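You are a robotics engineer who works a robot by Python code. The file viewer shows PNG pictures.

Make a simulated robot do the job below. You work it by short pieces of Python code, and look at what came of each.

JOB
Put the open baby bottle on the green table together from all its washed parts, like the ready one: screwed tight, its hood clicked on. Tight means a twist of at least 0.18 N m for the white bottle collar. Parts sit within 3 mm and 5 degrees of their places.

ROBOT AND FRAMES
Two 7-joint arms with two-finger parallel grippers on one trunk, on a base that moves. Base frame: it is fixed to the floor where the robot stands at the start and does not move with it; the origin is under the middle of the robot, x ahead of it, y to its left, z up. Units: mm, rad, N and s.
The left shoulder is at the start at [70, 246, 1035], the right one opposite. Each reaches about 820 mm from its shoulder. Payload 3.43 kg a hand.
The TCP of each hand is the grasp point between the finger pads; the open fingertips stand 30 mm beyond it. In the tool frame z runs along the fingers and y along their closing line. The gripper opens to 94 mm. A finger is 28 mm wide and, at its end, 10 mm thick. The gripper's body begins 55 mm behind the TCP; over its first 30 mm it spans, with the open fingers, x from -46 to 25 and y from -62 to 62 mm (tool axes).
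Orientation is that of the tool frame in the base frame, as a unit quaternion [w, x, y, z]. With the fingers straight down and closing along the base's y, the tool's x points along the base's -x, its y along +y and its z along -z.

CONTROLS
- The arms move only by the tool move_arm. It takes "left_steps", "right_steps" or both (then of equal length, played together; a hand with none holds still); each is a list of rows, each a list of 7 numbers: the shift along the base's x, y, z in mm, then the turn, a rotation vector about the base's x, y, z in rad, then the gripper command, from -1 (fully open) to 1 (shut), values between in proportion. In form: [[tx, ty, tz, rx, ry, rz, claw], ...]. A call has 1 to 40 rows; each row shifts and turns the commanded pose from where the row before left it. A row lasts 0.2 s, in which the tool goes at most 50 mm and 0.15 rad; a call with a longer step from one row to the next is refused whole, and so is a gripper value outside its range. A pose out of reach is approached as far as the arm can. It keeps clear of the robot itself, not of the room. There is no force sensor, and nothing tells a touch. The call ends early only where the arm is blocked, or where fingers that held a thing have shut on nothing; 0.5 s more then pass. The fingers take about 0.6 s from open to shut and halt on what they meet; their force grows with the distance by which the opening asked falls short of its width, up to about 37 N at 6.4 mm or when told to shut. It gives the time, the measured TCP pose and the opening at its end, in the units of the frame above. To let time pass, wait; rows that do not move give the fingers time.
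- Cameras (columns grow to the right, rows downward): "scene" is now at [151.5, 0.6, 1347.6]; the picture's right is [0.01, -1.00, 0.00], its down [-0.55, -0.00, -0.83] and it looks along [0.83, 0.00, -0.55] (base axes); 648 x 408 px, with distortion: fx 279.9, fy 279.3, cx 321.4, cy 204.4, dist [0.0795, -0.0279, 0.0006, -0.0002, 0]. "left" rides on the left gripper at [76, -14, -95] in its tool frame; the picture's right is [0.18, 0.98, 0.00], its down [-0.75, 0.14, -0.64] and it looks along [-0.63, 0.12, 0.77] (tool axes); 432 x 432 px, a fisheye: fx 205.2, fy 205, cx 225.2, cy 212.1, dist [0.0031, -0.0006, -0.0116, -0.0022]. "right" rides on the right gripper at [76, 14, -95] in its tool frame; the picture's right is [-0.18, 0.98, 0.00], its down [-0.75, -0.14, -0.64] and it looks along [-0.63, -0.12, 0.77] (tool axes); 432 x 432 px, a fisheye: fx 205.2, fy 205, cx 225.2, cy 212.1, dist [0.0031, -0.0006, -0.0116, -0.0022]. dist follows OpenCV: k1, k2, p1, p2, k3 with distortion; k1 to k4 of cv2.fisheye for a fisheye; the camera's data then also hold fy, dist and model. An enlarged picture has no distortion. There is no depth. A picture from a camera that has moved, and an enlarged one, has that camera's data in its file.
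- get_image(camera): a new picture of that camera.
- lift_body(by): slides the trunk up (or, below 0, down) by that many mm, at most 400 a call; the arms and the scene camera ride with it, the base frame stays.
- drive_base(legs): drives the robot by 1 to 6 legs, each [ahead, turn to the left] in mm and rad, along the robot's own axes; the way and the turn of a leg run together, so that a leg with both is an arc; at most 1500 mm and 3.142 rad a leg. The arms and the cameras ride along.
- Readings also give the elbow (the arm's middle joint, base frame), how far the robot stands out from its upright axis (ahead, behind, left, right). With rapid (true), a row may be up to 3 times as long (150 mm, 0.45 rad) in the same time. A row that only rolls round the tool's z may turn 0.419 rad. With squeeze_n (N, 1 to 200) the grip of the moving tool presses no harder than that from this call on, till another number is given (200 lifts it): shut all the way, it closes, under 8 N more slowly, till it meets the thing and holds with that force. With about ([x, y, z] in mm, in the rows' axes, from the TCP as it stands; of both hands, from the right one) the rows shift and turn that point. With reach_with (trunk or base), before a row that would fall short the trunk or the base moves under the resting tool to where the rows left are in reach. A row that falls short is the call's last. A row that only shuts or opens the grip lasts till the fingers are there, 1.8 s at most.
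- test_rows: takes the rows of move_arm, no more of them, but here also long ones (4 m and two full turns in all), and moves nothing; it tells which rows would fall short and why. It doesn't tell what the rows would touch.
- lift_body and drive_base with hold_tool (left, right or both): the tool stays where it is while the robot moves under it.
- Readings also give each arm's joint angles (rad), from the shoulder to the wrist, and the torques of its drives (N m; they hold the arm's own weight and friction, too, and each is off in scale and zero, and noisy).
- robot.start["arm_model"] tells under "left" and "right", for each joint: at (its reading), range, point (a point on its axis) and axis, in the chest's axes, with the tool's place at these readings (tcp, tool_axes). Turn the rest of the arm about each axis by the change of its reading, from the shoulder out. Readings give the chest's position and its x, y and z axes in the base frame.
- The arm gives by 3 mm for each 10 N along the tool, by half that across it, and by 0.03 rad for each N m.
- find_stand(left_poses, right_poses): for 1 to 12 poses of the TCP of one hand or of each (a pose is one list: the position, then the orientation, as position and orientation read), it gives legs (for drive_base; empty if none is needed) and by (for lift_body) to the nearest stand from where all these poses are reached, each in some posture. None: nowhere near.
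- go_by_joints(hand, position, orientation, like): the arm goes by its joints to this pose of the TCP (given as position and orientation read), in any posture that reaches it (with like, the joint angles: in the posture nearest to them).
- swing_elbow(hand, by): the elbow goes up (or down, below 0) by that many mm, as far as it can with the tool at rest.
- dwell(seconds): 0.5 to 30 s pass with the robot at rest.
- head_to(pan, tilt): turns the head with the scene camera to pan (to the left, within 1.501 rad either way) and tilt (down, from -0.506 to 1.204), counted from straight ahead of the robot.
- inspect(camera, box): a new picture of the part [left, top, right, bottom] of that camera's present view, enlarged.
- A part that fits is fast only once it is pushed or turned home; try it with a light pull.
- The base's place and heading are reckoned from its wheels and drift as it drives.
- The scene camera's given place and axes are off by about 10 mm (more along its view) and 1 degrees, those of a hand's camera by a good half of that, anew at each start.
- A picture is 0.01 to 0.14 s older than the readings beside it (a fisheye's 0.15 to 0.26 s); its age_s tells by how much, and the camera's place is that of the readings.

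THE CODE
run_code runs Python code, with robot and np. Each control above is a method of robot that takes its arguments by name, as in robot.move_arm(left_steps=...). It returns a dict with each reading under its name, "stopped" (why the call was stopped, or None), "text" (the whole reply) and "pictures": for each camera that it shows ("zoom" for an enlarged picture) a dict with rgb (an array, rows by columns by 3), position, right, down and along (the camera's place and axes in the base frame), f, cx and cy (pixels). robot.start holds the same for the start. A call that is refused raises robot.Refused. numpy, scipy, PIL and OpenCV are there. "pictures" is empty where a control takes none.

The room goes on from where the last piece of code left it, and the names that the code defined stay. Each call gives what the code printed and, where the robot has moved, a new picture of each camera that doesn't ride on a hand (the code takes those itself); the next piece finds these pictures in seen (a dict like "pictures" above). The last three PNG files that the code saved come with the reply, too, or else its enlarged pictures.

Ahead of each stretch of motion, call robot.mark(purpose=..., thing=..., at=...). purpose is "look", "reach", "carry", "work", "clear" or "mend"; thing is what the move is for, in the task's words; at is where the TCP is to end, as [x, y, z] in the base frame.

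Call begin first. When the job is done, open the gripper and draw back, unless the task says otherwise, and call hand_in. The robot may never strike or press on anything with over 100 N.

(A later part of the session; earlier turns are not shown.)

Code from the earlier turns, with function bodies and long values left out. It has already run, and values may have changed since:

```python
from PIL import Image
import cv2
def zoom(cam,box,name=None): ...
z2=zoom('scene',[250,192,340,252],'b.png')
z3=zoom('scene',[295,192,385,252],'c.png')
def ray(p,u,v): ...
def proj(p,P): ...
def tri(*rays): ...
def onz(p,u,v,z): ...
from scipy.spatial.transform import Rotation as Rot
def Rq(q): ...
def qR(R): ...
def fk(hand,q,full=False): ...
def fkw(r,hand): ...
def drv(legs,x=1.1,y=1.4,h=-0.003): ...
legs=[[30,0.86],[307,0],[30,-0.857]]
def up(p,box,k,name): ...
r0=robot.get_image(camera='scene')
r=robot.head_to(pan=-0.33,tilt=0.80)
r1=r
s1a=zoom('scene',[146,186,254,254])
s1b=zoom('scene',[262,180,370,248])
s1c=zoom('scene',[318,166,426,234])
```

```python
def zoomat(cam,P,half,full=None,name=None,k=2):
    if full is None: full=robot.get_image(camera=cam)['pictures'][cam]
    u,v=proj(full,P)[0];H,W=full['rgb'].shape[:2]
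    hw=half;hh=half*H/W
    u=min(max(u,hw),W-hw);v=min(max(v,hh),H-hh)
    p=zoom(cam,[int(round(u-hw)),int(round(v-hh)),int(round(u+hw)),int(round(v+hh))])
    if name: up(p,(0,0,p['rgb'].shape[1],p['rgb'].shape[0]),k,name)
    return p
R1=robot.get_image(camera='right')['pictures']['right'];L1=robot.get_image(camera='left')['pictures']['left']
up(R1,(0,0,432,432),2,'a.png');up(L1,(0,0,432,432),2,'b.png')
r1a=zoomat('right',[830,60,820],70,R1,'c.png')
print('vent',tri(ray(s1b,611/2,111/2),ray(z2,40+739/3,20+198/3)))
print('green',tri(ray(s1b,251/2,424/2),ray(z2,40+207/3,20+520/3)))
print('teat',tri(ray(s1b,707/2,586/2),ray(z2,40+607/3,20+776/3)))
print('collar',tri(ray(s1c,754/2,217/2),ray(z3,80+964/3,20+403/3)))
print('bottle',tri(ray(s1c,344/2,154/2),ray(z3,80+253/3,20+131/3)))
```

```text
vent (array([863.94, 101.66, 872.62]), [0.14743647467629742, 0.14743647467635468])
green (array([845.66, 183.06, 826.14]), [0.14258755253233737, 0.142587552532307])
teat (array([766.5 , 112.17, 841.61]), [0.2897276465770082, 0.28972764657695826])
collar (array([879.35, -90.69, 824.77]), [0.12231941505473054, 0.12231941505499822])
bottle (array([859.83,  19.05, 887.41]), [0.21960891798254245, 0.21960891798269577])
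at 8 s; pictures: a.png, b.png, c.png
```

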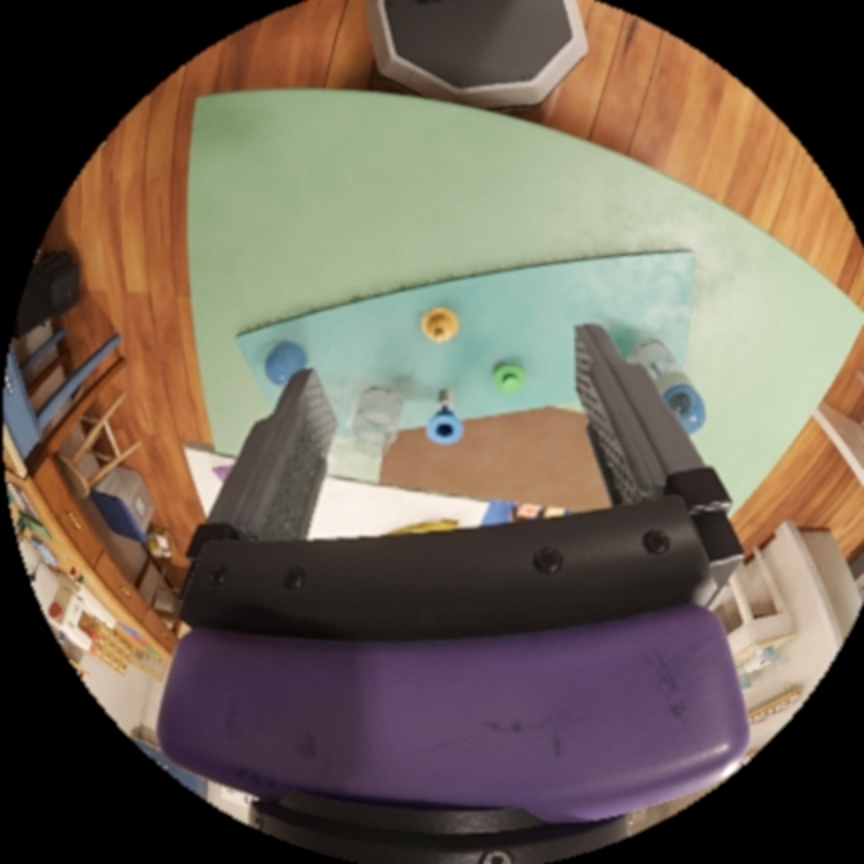

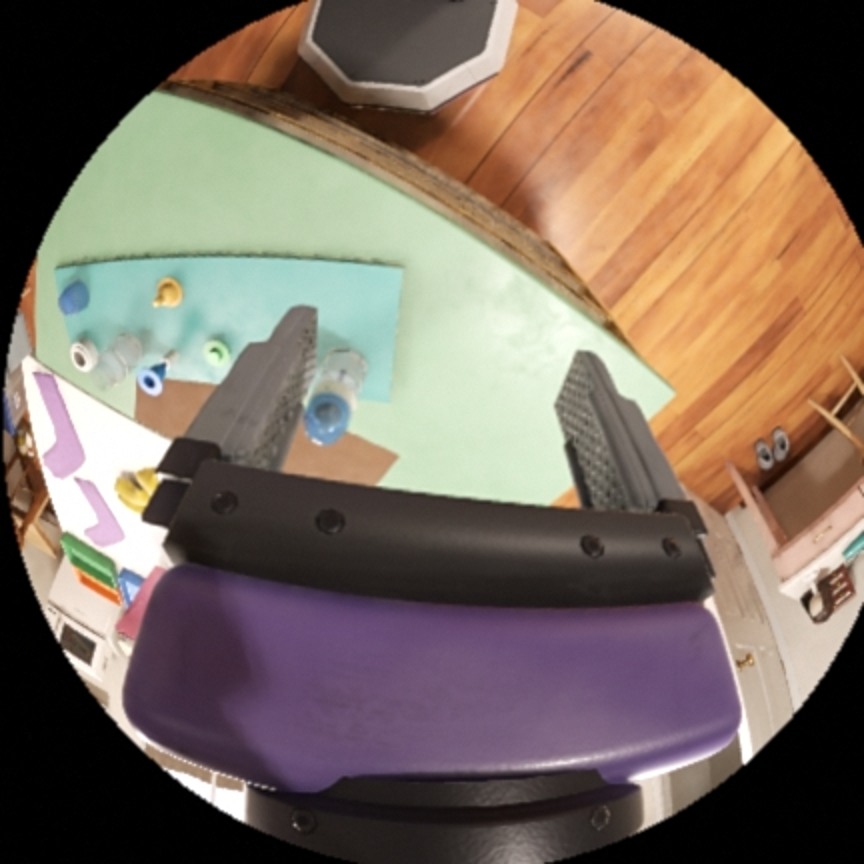

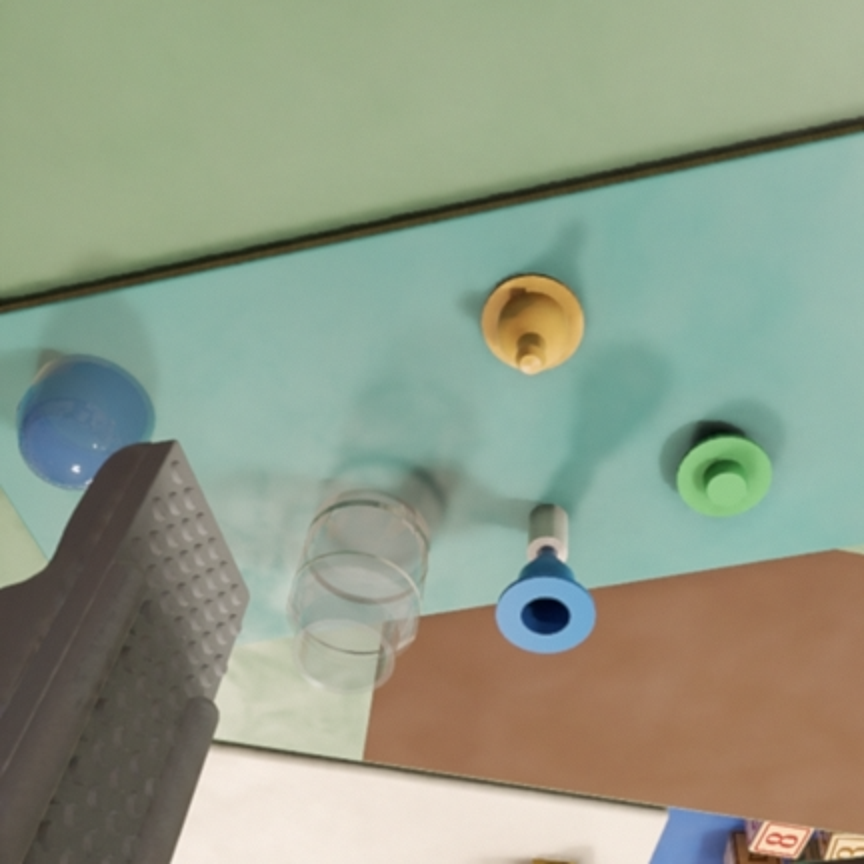

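```python
def Rap(az,p=90):
    a,p=np.radians([az,p]);z=np.array([np.cos(p)*np.cos(a),np.cos(p)*np.sin(a),-np.sin(p)]);x=np.array([np.sin(p)*np.cos(a),np.sin(p)*np.sin(a),np.cos(p)])
    return Rot.from_matrix(np.stack([x,np.cross(z,x),z],1))
def claw(w): return float(np.clip(1-2*w/94.,-1,1))
# state: x,y,z,az,pitch,width
CMD={'right':np.array([654.5,134.2,1132.0,181.45,90,94.]),'left':np.array([632.7,438.3,1143.3,181.5,90,94.])}
def nrows(a,b,v=35,w=0.14):
    ang=np.radians(np.hypot(b[3]-a[3],b[4]-a[4]))
    return int(max(1,np.ceil(np.linalg.norm(b[:3]-a[:3])/v),np.ceil(ang/w)))
def line(a,b,n): return [a+(np.array(b,float)-a)*(i+1)/n for i in range(n)]
def torows(a,states):
    rows=[]
    for b in states:
        rv=(Rap(b[3],b[4])*Rap(a[3],a[4]).inv()).as_rotvec()
        rows.append([*map(float,b[:3]-a[:3]),*map(float,rv),claw(b[5])]);a=b
    return rows
def path(hand,wps,v=35,w=0.14,start=None):
    a=CMD[hand] if start is None else start;st=[]
    for b in wps:
        b=np.array(b,float);st+=line(a,b,nrows(a,b,v,w));a=b
    return st
LOG=[]
def play(right=None,left=None,test=False,**kw):
    args={}
    if right is not None and left is not None:
        n=max(len(right),len(left));right=right+[right[-1]]*(n-len(right));left=left+[left[-1]]*(n-len(left))
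    if right is not None: args['right_steps']=torows(CMD['right'],right)
    if left is not None: args['left_steps']=torows(CMD['left'],left)
    if test: return robot.test_rows(**args)['text']
    r=robot.move_arm(**args,**kw)
    if right is not None: CMD['right']=right[-1].copy()
    if left is not None: CMD['left']=left[-1].copy()
    LOG.append((r,{k:v.copy() for k,v in CMD.items()}))
    rep(r,[h for h,s in (('right',right),('left',left)) if s is not None])
    return r
def rep(r,hands=('right','left')):
    print('t',r['time_s'],'stopped',r['stopped'],'chest',r['chest position'])
    for h in hands:
        c=CMD[h];e=(Rq(r[h+'_orientation'])*Rap(c[3],c[4]).inv()).as_rotvec()
        print(' ',h,'cmd',c,'err',np.array(r[h+'_position'])-c[:3],'fk',fkw(r,h)[0]-c[:3],'rot',np.degrees(e),'w',r[h+'_gripper_width'])
        print('    q',r[h+'_joint angles'],'tau',r[h+'_joint torques'],'elbow',r[h+'_elbow'])
Rw=[[740,120,1060,114,90,94],[820,108,990,47,90,94],[864,102,938,-20,90,64]]
Lw=[[645,380,1050,226,65,94],[655,310,955,270,40,94],[662,217,875,315,15,94]]
print(play(right=path('right',Rw),test=True))
print(play(left=path('left',Lw),test=True))
rs=[];ls=[];a=CMD['right'];b=CMD['left']
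for x,y in zip(Rw,Lw):
    rs+=line(a,x,9);ls+=line(b,y,9);a=rs[-1];b=ls[-1]
print(play(right=rs,left=ls,test=True))
print(play(left=ls+path('left',[[848,31,838,315,15,94]],start=ls[-1]),test=True))
print(play(right=rs+path('right',[[864,102,990,-20,90,64],[860,19,990,-20,90,64],[879,-90,835,-20,90,64]],start=rs[-1],v=50),test=True))
```

```text
every row is in reach
every row is in reach
left hand would fall short: row 26, 27 (row 26: joint 5 at its end (1 is at the shoulder); short by 14.0 mm and 0.105 rad; another posture of the arm reaches the last pose; with reach_with the robot looks for a place from which the rows are in reach)
every row is in reach
every row is in reach
at 8 s; pictures: scene
```

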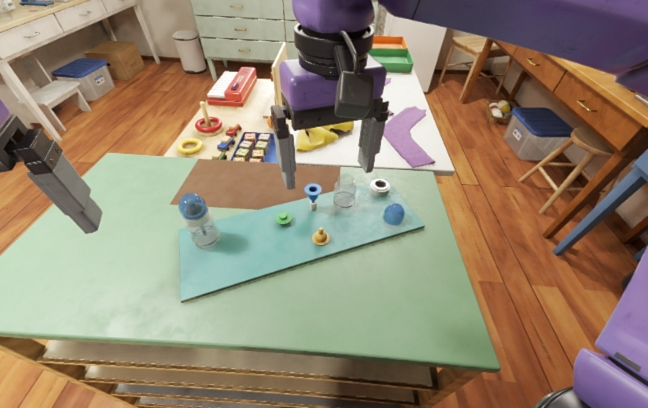

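```python
from scipy.optimize import least_squares
def ik(hand,s,q0,ez,r=None,dz=0):
    r=r or r1
    C=np.array(r['chest axes']).T;c=np.array(r['chest position'])+[0,0,dz];Rt=Rap(s[3],s[4])
    def f(q):
        P,O,pts=fk(hand,q,True)
        return np.r_[C@P+c-s[:3],200*(Rot.from_matrix(C@O)*Rt.inv()).as_rotvec(),0.05*((C@pts[3]+c)[2]-ez)]
    o=least_squares(f,q0);P,O,pts=fk(hand,o.x,True)
    return o.x,C@pts[3]+c,C@pts[5]+c,o.cost
for ezf in (1150,1080,1010,950):
    q=np.array(r1['left_joint angles']);st=ls+path('left',[[848,31,838,315,15,94]],start=ls[-1])
    for i,s in enumerate(st):
        q,e,w,c=ik('left',s,q,1245+(ezf-1245)*min(1,(i+1)/27))
        if i in (17,26,len(st)-1): print(ezf,i,q,e,w,round(c,2))
```

```text
1150 17 [ 2.43  0.83  0.77  2.16  2.64  0.69 -1.3 ] [ 460.8   708.7  1181.67] [ 654.95  455.56 1077.11] 0.0
1150 26 [ 2.07  0.36  0.79  2.37  3.23 -1.18 -0.54] [ 565.81  592.84 1150.  ] [532.2  346.75 924.12] 0.0
1150 34 [ 2.04 -0.67  0.31  1.18  3.16 -0.65  0.27] [ 527.37  322.72 1111.06] [718.17 160.83 887.23] 1.9
1080 17 [ 2.2   0.95  1.03  2.16  2.3   0.78 -1.08] [ 469.36  729.26 1135.  ] [ 654.95  455.57 1077.1 ] 0.0
1080 26 [ 1.8   0.55  0.98  2.37 -0.51  1.11  1.66] [ 565.6   642.29 1080.  ] [532.27 346.81 924.15] 0.0
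1080 34 [ 1.82 -0.33  0.74  1.18 -0.29  0.59  2.42] [ 580.37  398.53 1080.  ] [718.26 160.79 887.19] 0.0
1010 17 [ 1.91  1.01  1.34  2.16  2.03  0.91 -0.95] [ 476.46  739.68 1088.33] [ 654.96  455.57 1077.09] 0.0
1010 26 [ 1.51  0.68  1.22  2.37 -0.45  1.05  1.38] [ 550.47  670.85 1010.  ] [532.26 346.81 924.14] 0.0
1010 34 [ 1.52 -0.13  1.17  1.18 -0.21  0.55  1.77] [ 597.44  448.94 1010.  ] [718.27 160.81 887.16] 0.0
950 17 [ 1.63  1.03  1.64  2.16  1.84  1.03 -0.88] [ 481.54  741.59 1048.33] [ 654.96  455.57 1077.09] 0.0
950 26 [ 1.21  0.73  1.47  2.37 -0.39  1.01  1.13] [527.53 681.5  950.  ] [532.25 346.8  924.13] 0.0
950 34 [ 1.28 -0.06  1.49  1.18 -0.14  0.54  1.28] [587.99 463.77 950.  ] [718.26 160.81 887.13] 0.0
at 8 s; pictures: none, as the robot has not moved
```

```python
Lw=[[600,380,1040,246,82,94],[605,300,945,303,56,94],[662,217,875,315,15,94]]
rs=[];ls=[];a=CMD['right'];b=CMD['left']
for x,y in zip(Rw,Lw):
    rs+=line(a,x,9);ls+=line(b,y,9);a=rs[-1];b=ls[-1]
for ezf in (1180,1080):
    q=np.array(r1['left_joint angles']);st=ls+path('left',[[848,31,838,315,15,94]],start=ls[-1])
    for i,s in enumerate(st):
        q,e,w,c=ik('left',s,q,1245+(ezf-1245)*min(1,(i+1)/27))
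        if i in (8,17,20,23,26,len(st)-1): print(ezf,i,q,e,w,round(c,2))
print(play(right=rs,left=ls,test=True))
print(play(left=ls+path('left',[[848,31,838,315,15,94]],start=ls[-1]),test=True))
q=np.array(r1['right_joint angles'])
for i,s in enumerate(rs):
    q,e,w,c=ik('right',s,q,1249-80*(i+1)/27)
    if i%9==8: print(i,q,e,w,round(c,2))
```

```text
1180 8 [ 2.6   0.77  1.09  2.08  1.9   1.73 -1.44] [ 435.62  690.59 1223.33] [ 610.72  404.19 1228.15] 0.0
1180 17 [2.48 0.79 1.   2.45 1.56 0.8  0.35] [ 455.83  696.63 1201.67] [ 547.11  389.16 1102.48] 0.0
1180 20 [2.39 0.72 0.92 2.5  0.87 0.59 1.06] [ 481.04  681.72 1194.44] [ 539.49  384.55 1049.58] 0.0
1180 23 [ 2.27  0.54  0.83  2.48 -0.04  0.77  1.8 ] [ 520.59  641.51 1187.22] [533.67 370.52 989.46] 0.0
1180 26 [ 2.18  0.25  0.72  2.37 -0.57  1.22  2.1 ] [ 559.17  562.54 1180.  ] [532.27 346.8  924.17] 0.0
1180 34 [ 2.04 -0.67  0.31  1.18 -0.32  0.65  3.08] [ 527.33  322.74 1111.23] [718.14 160.84 887.41] 5.93
1080 8 [ 2.39  0.83  1.31  2.08  1.73  1.86 -1.4 ] [ 461.07  702.29 1190.  ] [ 610.72  404.2  1228.15] 0.0
1080 17 [2.11 0.9  1.33 2.45 1.32 1.09 0.31] [ 485.04  717.48 1135.  ] [ 547.11  389.16 1102.48] 0.0
1080 20 [2.01 0.86 1.24 2.5  0.84 0.87 0.76] [ 501.38  711.29 1116.67] [ 539.47  384.55 1049.57] 0.0
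1080 23 [1.9  0.75 1.11 2.48 0.13 0.87 1.29] [ 530.16  688.08 1098.33] [533.65 370.52 989.44] 0.0
1080 26 [ 1.8   0.55  0.98  2.37 -0.51  1.11  1.66] [ 565.6   642.29 1080.  ] [532.27 346.81 924.15] 0.0
1080 34 [ 1.82 -0.33  0.74  1.18 -0.29  0.59  2.42] [ 580.37  398.53 1080.  ] [718.26 160.79 887.19] 0.0
every row is in reach
every row is in reach
8 [ 2.44  0.58  1.06  1.6   1.63  1.95 -1.76] [ 506.45 -119.66 1222.33] [ 740.02  120.02 1250.  ] 0.0
17 [ 2.27  0.46  0.94  1.36  1.68  1.77 -0.68] [ 547.72  -87.91 1195.67] [ 820.02  107.99 1180.  ] 0.0
26 [2.14 0.36 0.87 1.17 1.75 1.67 0.43] [ 573.91  -62.15 1169.  ] [ 863.99  101.99 1128.  ] 0.0
at 8 s; pictures: scene
```

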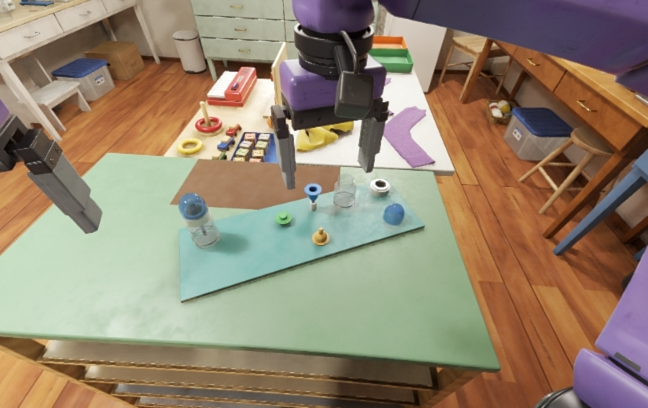

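```python
PARTS=dict(vent=[864,102,850],green=[846,183,818],teat=[767,112,820],collar=[879,-91,815],hood=[779,-80,820],bottle=[860,19,850],ready=[820,360,870])
ST={}
def station(name,r,cams=('right','left'),parts=None,size=48):
    s={'r':r,'cmd':{k:v.copy() for k,v in CMD.items()}}
    for cam in cams:
        full=robot.get_image(camera=cam)['pictures'][cam];d={'full':full}
        for n in (parts or PARTS):
            P=np.array(PARTS[n],float);D=P-full['position'];dist=np.linalg.norm(D)
            if D@full['along']/dist<0.5: continue
            sz=size*(1.4 if n in('bottle','ready') else 1)
            half=max(54,full['f']*sz*1.6/dist) if cam=='scene' else max(36,min(120,full['f']*sz/dist))
            d[n]=zoomat(cam,P,half,full)
        s[cam]=d
    ST[name]=s;return s
def sheet(ps,name,cols=3,size=432):
    n=len(ps);rows=(n+cols-1)//cols;h=max(int(size*p['rgb'].shape[0]/p['rgb'].shape[1]) for p in ps)
    im=Image.new('RGB',(cols*size,rows*h))
    for i,p in enumerate(ps):
        a=Image.fromarray(p['rgb']);a=a.resize((size,int(size*a.height/a.width)),Image.BICUBIC);im.paste(a,(i%cols*size,i//cols*h))
    im.save(name)
station('1',r1,('right','left','scene'))
robot.mark(purpose='reach',thing='blue vent tube',at=[864,102,938])
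r=play(right=rs[:9],left=ls[:9]);station('2',r)
if r['stopped'] is None:
    r=play(right=rs[9:18],left=ls[9:18]);station('3',r)
sheet([ST[k][c]['full'] for k in '23' for c in('right','left')],'a.png',2,600)
```

```text
t 10.2 stopped None chest [249.5, 256.5, 1035.8]
  right cmd [ 740.  120. 1060.  114.   90.   94.] err [ 2.6  0.4 -0.9] fk [ 1.1  -0.4   0.58] rot [-0.16 -0.03  0.08] w 94.2
    q [2.447, 0.571, 1.044, 1.595, 1.639, 1.943, -1.765] tau [15.56, -0.36, 6.69, -4.26, 0.0, -0.15, -0.08] elbow [503.9, -116.3, 1224.5]
  left cmd [ 600.  380. 1040.  246.   82.   94.] err [ 2.3  0.  -1.6] fk [ 1.1   0.12 -1.17] rot [-0.09  0.16  0.26] w 93.8
    q [2.508, 0.799, 1.187, 2.08, 1.822, 1.787, -1.421] tau [12.52, -1.55, 4.46, -3.12, 0.03, -0.12, -0.06] elbow [445.7, 697.0, 1206.9]
t 12.5 stopped None chest [249.5, 256.6, 1035.8]
  right cmd [820. 108. 990.  47.  90.  94.] err [ 0.3  0.1 -1.2] fk [ 0.22 -0.01  0.44] rot [ 0.01  0.26 -0.08] w 94.2
    q [2.236, 0.471, 0.986, 1.354, 1.628, 1.806, -0.677] tau [17.59, -0.05, 6.99, -4.22, -0.08, -0.07, -0.01] elbow [549.3, -91.5, 1186.9]
  left cmd [605. 300. 945. 303.  56.  94.] err [ 0.3 -0.3 -1.1] fk [ 0.21 -1.07 -0.83] rot [0.11 0.24 0.29] w 93.8
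    q [2.382, 0.822, 1.093, 2.45, 1.482, 0.888, 0.354] tau [11.82, -1.32, 4.92, -2.74, -0.21, -0.47, -0.1] elbow [466.3, 702.3, 1183.6]
at 12 s; pictures: scene, a.png
```

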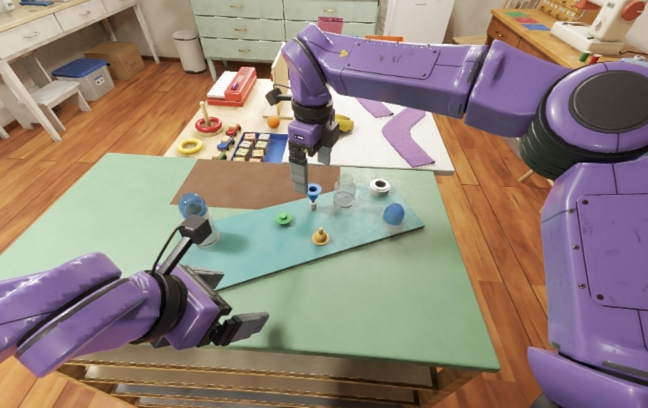

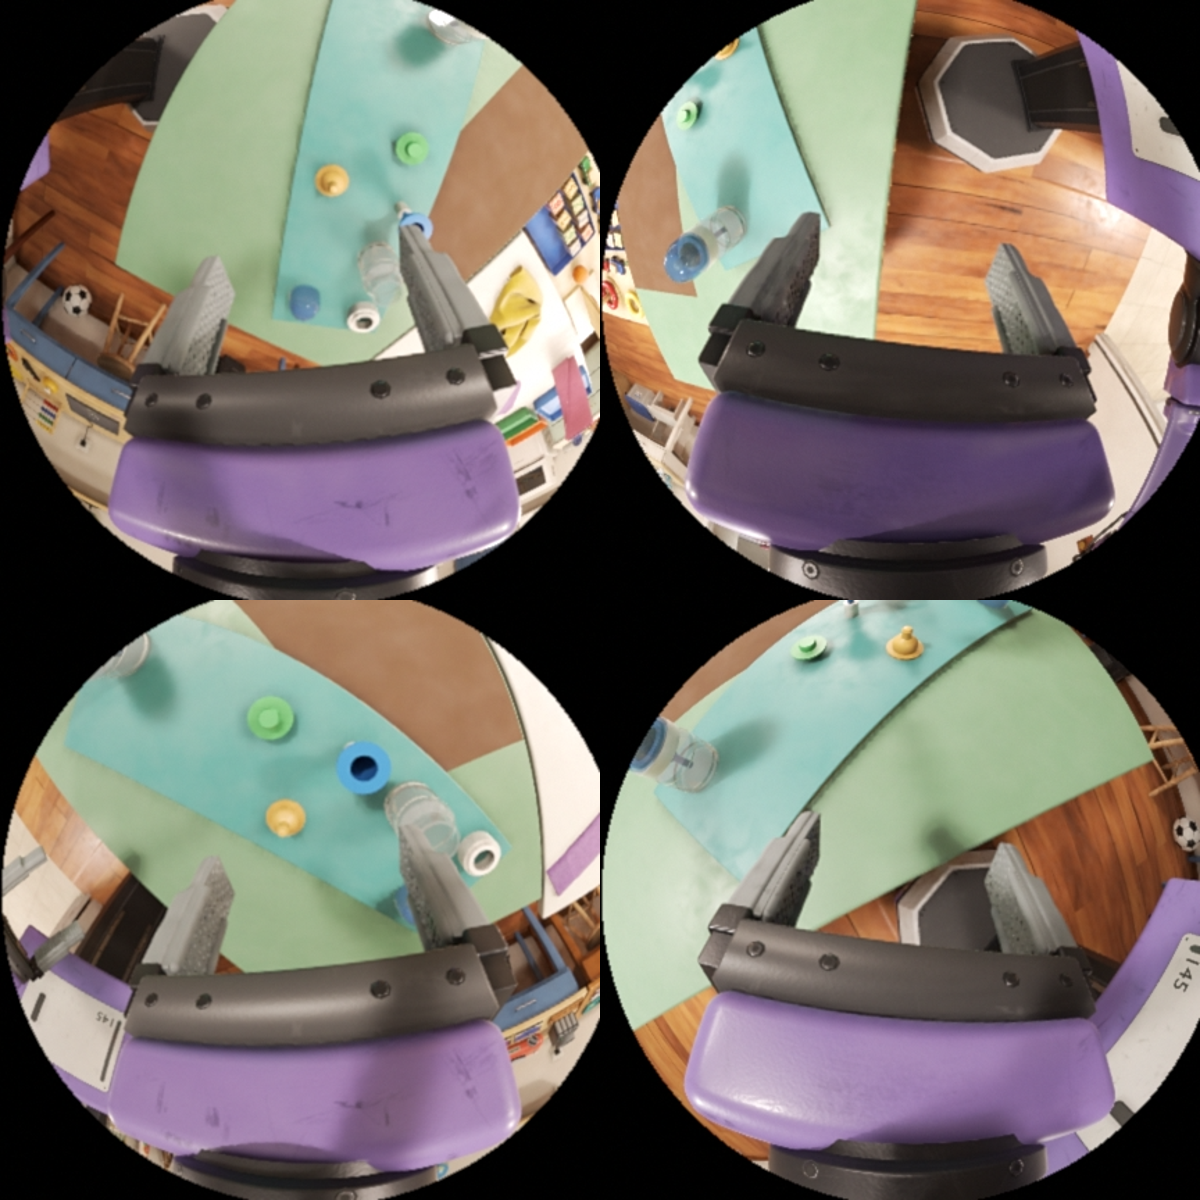

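```python
ST['3']['scenef']=zoomat('scene',[820,108,975],54)
r=play(right=rs[18:],left=ls[18:]);s=station('4',r)
s['scenef']=zoomat('scene',[864,102,890],54,name='b.png')
sheet([s[c][k] for c in('right','left') for k in s[c]],'a.png',4,324)
print([(c,list(s[c])) for c in('right','left')])
```

```text
t 14.8 stopped None chest [249.1, 256.6, 1036.6]
  right cmd [864. 102. 938. -20.  90.  64.] err [ 0.8  0.9 -1.6] fk [ 0.38  0.62 -0.4 ] rot [-0.19  0.27  0.3 ] w 64.0
    q [2.093, 0.382, 0.941, 1.164, 1.66, 1.712, 0.426] tau [19.8, -0.16, 6.15, -4.41, -0.09, -0.01, -0.09] elbow [577.4, -71.1, 1158.3]
  left cmd [662. 217. 875. 315.  15.  94.] err [ 1.   0.4 -3.6] fk [ 0.48  0.47 -2.35] rot [-0.02 -0.12 -0.05] w 93.8
    q [1.588, 0.649, 1.141, 2.365, -0.483, 1.063, 1.464] tau [14.72, 0.47, 5.59, 1.77, -0.86, -0.09, -0.04] elbow [558.2, 666.1, 1029.2]
[('right', ['full', 'vent', 'green', 'teat', 'collar', 'hood', 'bottle', 'ready']), ('left', ['full', 'vent', 'green', 'teat', 'collar', 'hood', 'bottle'])]
at 15 s; pictures: scene, b.png, a.png
```

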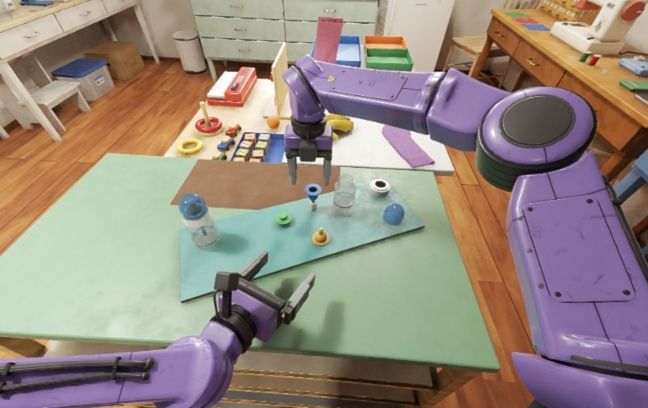

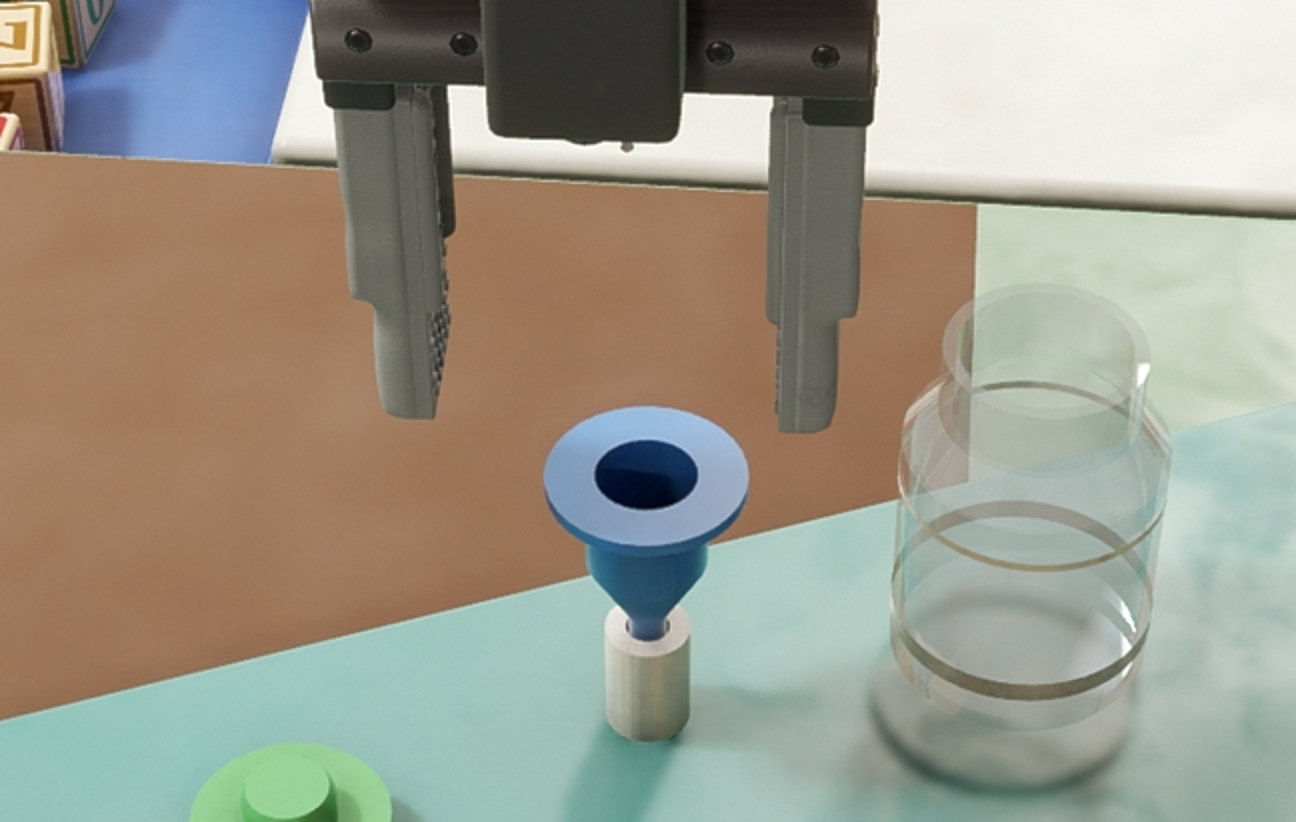

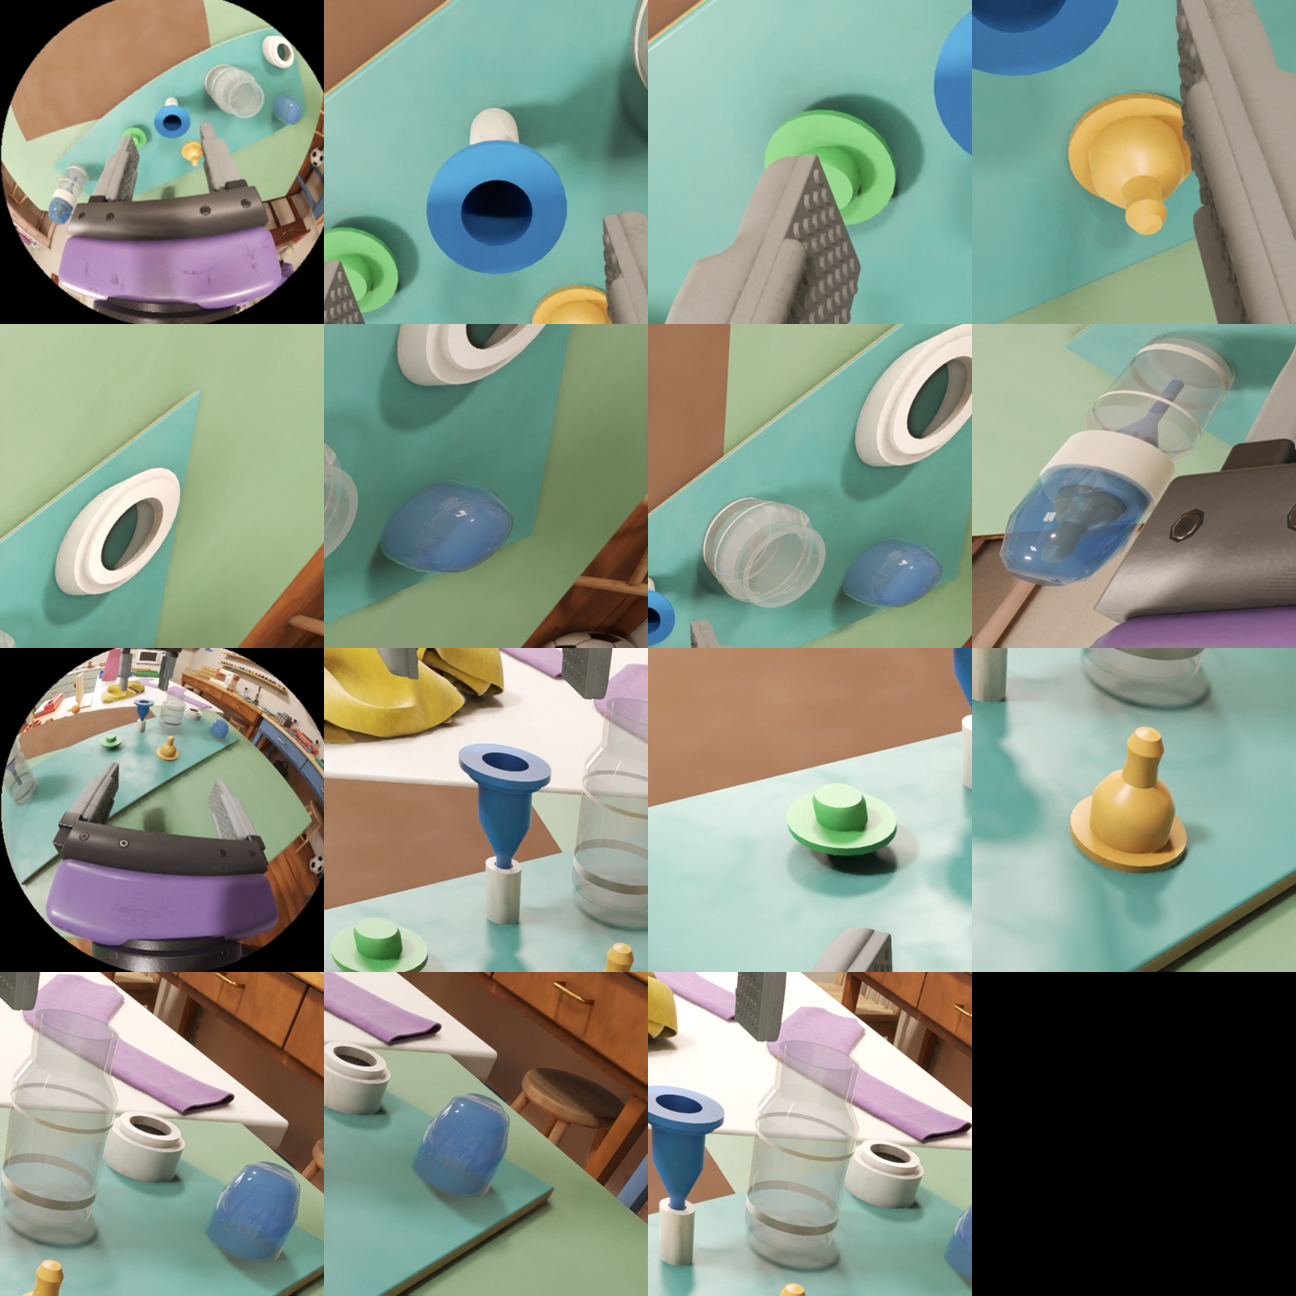

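```python
from PIL import ImageDraw
def axes(p):
    A=np.stack([p['right'],p['down'],p['along']],1);U,_,Vt=np.linalg.svd(A);return U@Vt
def rect(p,P,half=35,size=324,upv=(0,0,1)):
    o=np.array(p['position'],float);a=np.array(P,float)-o;dist=np.linalg.norm(a);a/=dist
    rt=np.cross(a,upv);rt/=np.linalg.norm(rt);dn=np.cross(a,rt);f=size/2/half*dist;c=(size-1)/2
    K=np.array([[f,0,c],[0,f,c],[0,0,1]]);K0=np.array([[p['f'],0,p['cx']],[0,p['f'],p['cy']],[0,0,1]])
    H=K0@axes(p).T@np.stack([rt,dn,a],1)@np.linalg.inv(K)
    rgb=cv2.warpPerspective(p['rgb'],H,(size,size),flags=cv2.INTER_CUBIC|cv2.WARP_INVERSE_MAP)
    return dict(rgb=rgb,position=o,right=rt,down=dn,along=a,f=f,cx=c,cy=c)
TOP=dict(vent=[864,98,873],green=[846,180,824],teat=[767,109,835],collar=[879,-93,825],bottle=[860,16,887])
ST['1']['scene']['vent']=s1b
views=[('1','scene'),('1','right'),('2','right'),('3','right'),('4','right'),('1','left'),('2','left'),('3','left'),('4','left')]
RC={}
for n in TOP:
    RC[n]=[(st,c,rect(ST[st][c][n],TOP[n])) for st,c in views if n in ST[st][c]]
    print(n,[(a,b) for a,b,_ in RC[n]])
for n,f in zip(['vent','green','teat'],'abc'): sheet([x[2] for x in RC[n]],f+'.png',3,324)
```

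```text
vent [('1', 'scene'), ('1', 'right'), ('2', 'right'), ('3', 'right'), ('4', 'right'), ('1', 'left'), ('4', 'left')]
green [('1', 'scene'), ('1', 'right'), ('2', 'right'), ('3', 'right'), ('4', 'right'), ('1', 'left'), ('2', 'left'), ('3', 'left'), ('4', 'left')]
teat [('1', 'scene'), ('1', 'right'), ('2', 'right'), ('3', 'right'), ('4', 'right'), ('1', 'left'), ('3', 'left'), ('4', 'left')]
collar [('1', 'scene'), ('1', 'right'), ('2', 'right'), ('3', 'right'), ('4', 'right'), ('1', 'left'), ('4', 'left')]
bottle [('1', 'scene'), ('1', 'right'), ('2', 'right'), ('3', 'right'), ('4', 'right'), ('1', 'left'), ('4', 'left')]
at 15 s; pictures: a.png, b.png, c.png
```

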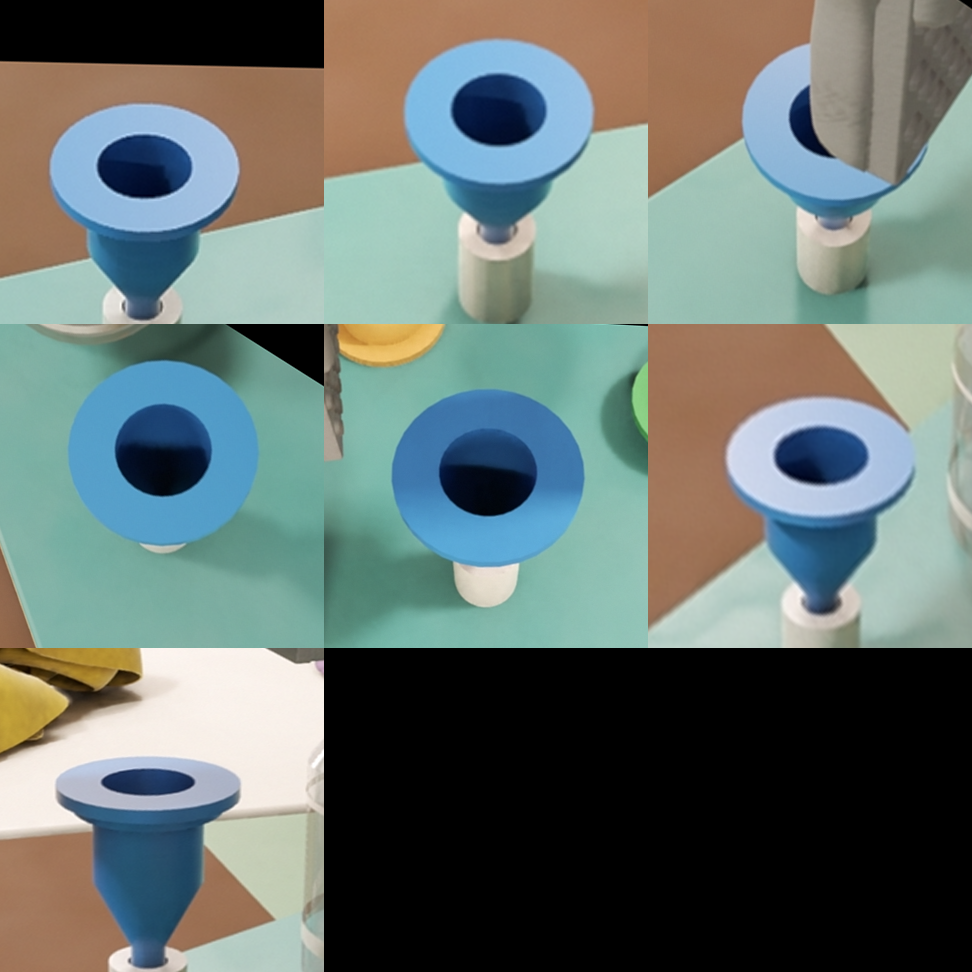

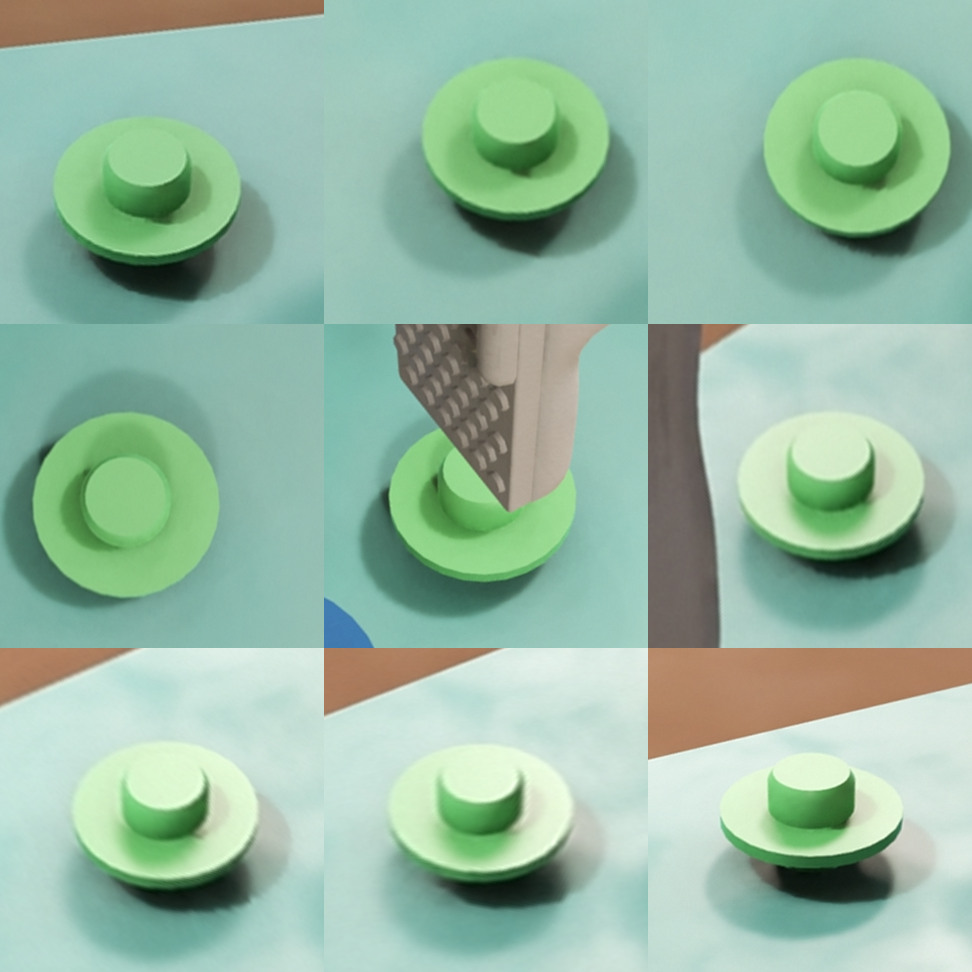

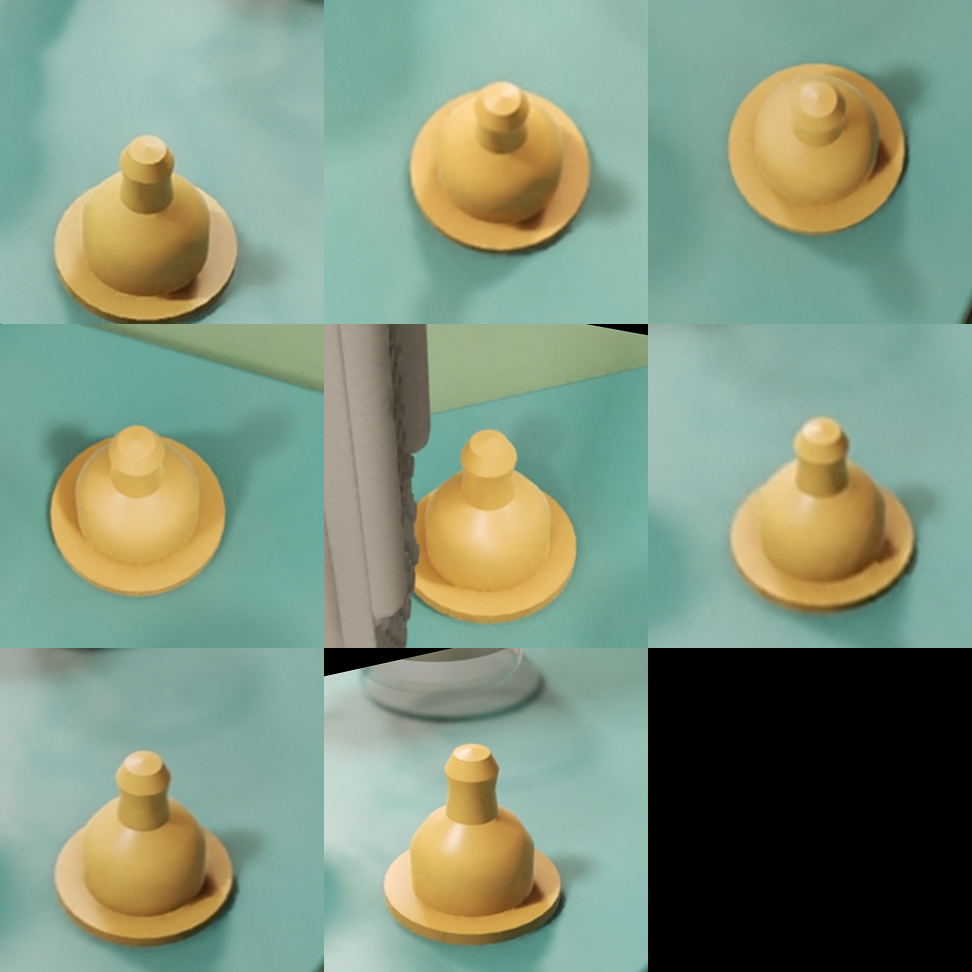

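```python
for n,f in zip(['collar','bottle'],'ab'): sheet([x[2] for x in RC[n]],f+'.png',3,324)
def toolpt(hand,c,v): return c[:3]+Rap(c[3],c[4]).apply(v)
c4=ST['4']['cmd']
f4=[zoomat('right',toolpt('right',c4['right'],[0,s*32,27]),36) for s in(-1,1)]+[zoomat('left',toolpt('right',c4['right'],[0,0,30]),40)]+[zoomat('left',toolpt('left',c4['left'],[0,s*47,27]),36) for s in(-1,1)]+[zoomat('scene',toolpt('left',c4['left'],[0,0,20]),54)]
f4[5]=rect(f4[5],toolpt('left',c4['left'],[0,0,25]),70,432)
sheet(f4,'c.png',3,432)
```

```text
at 15 s; pictures: a.png, b.png, c.png
```

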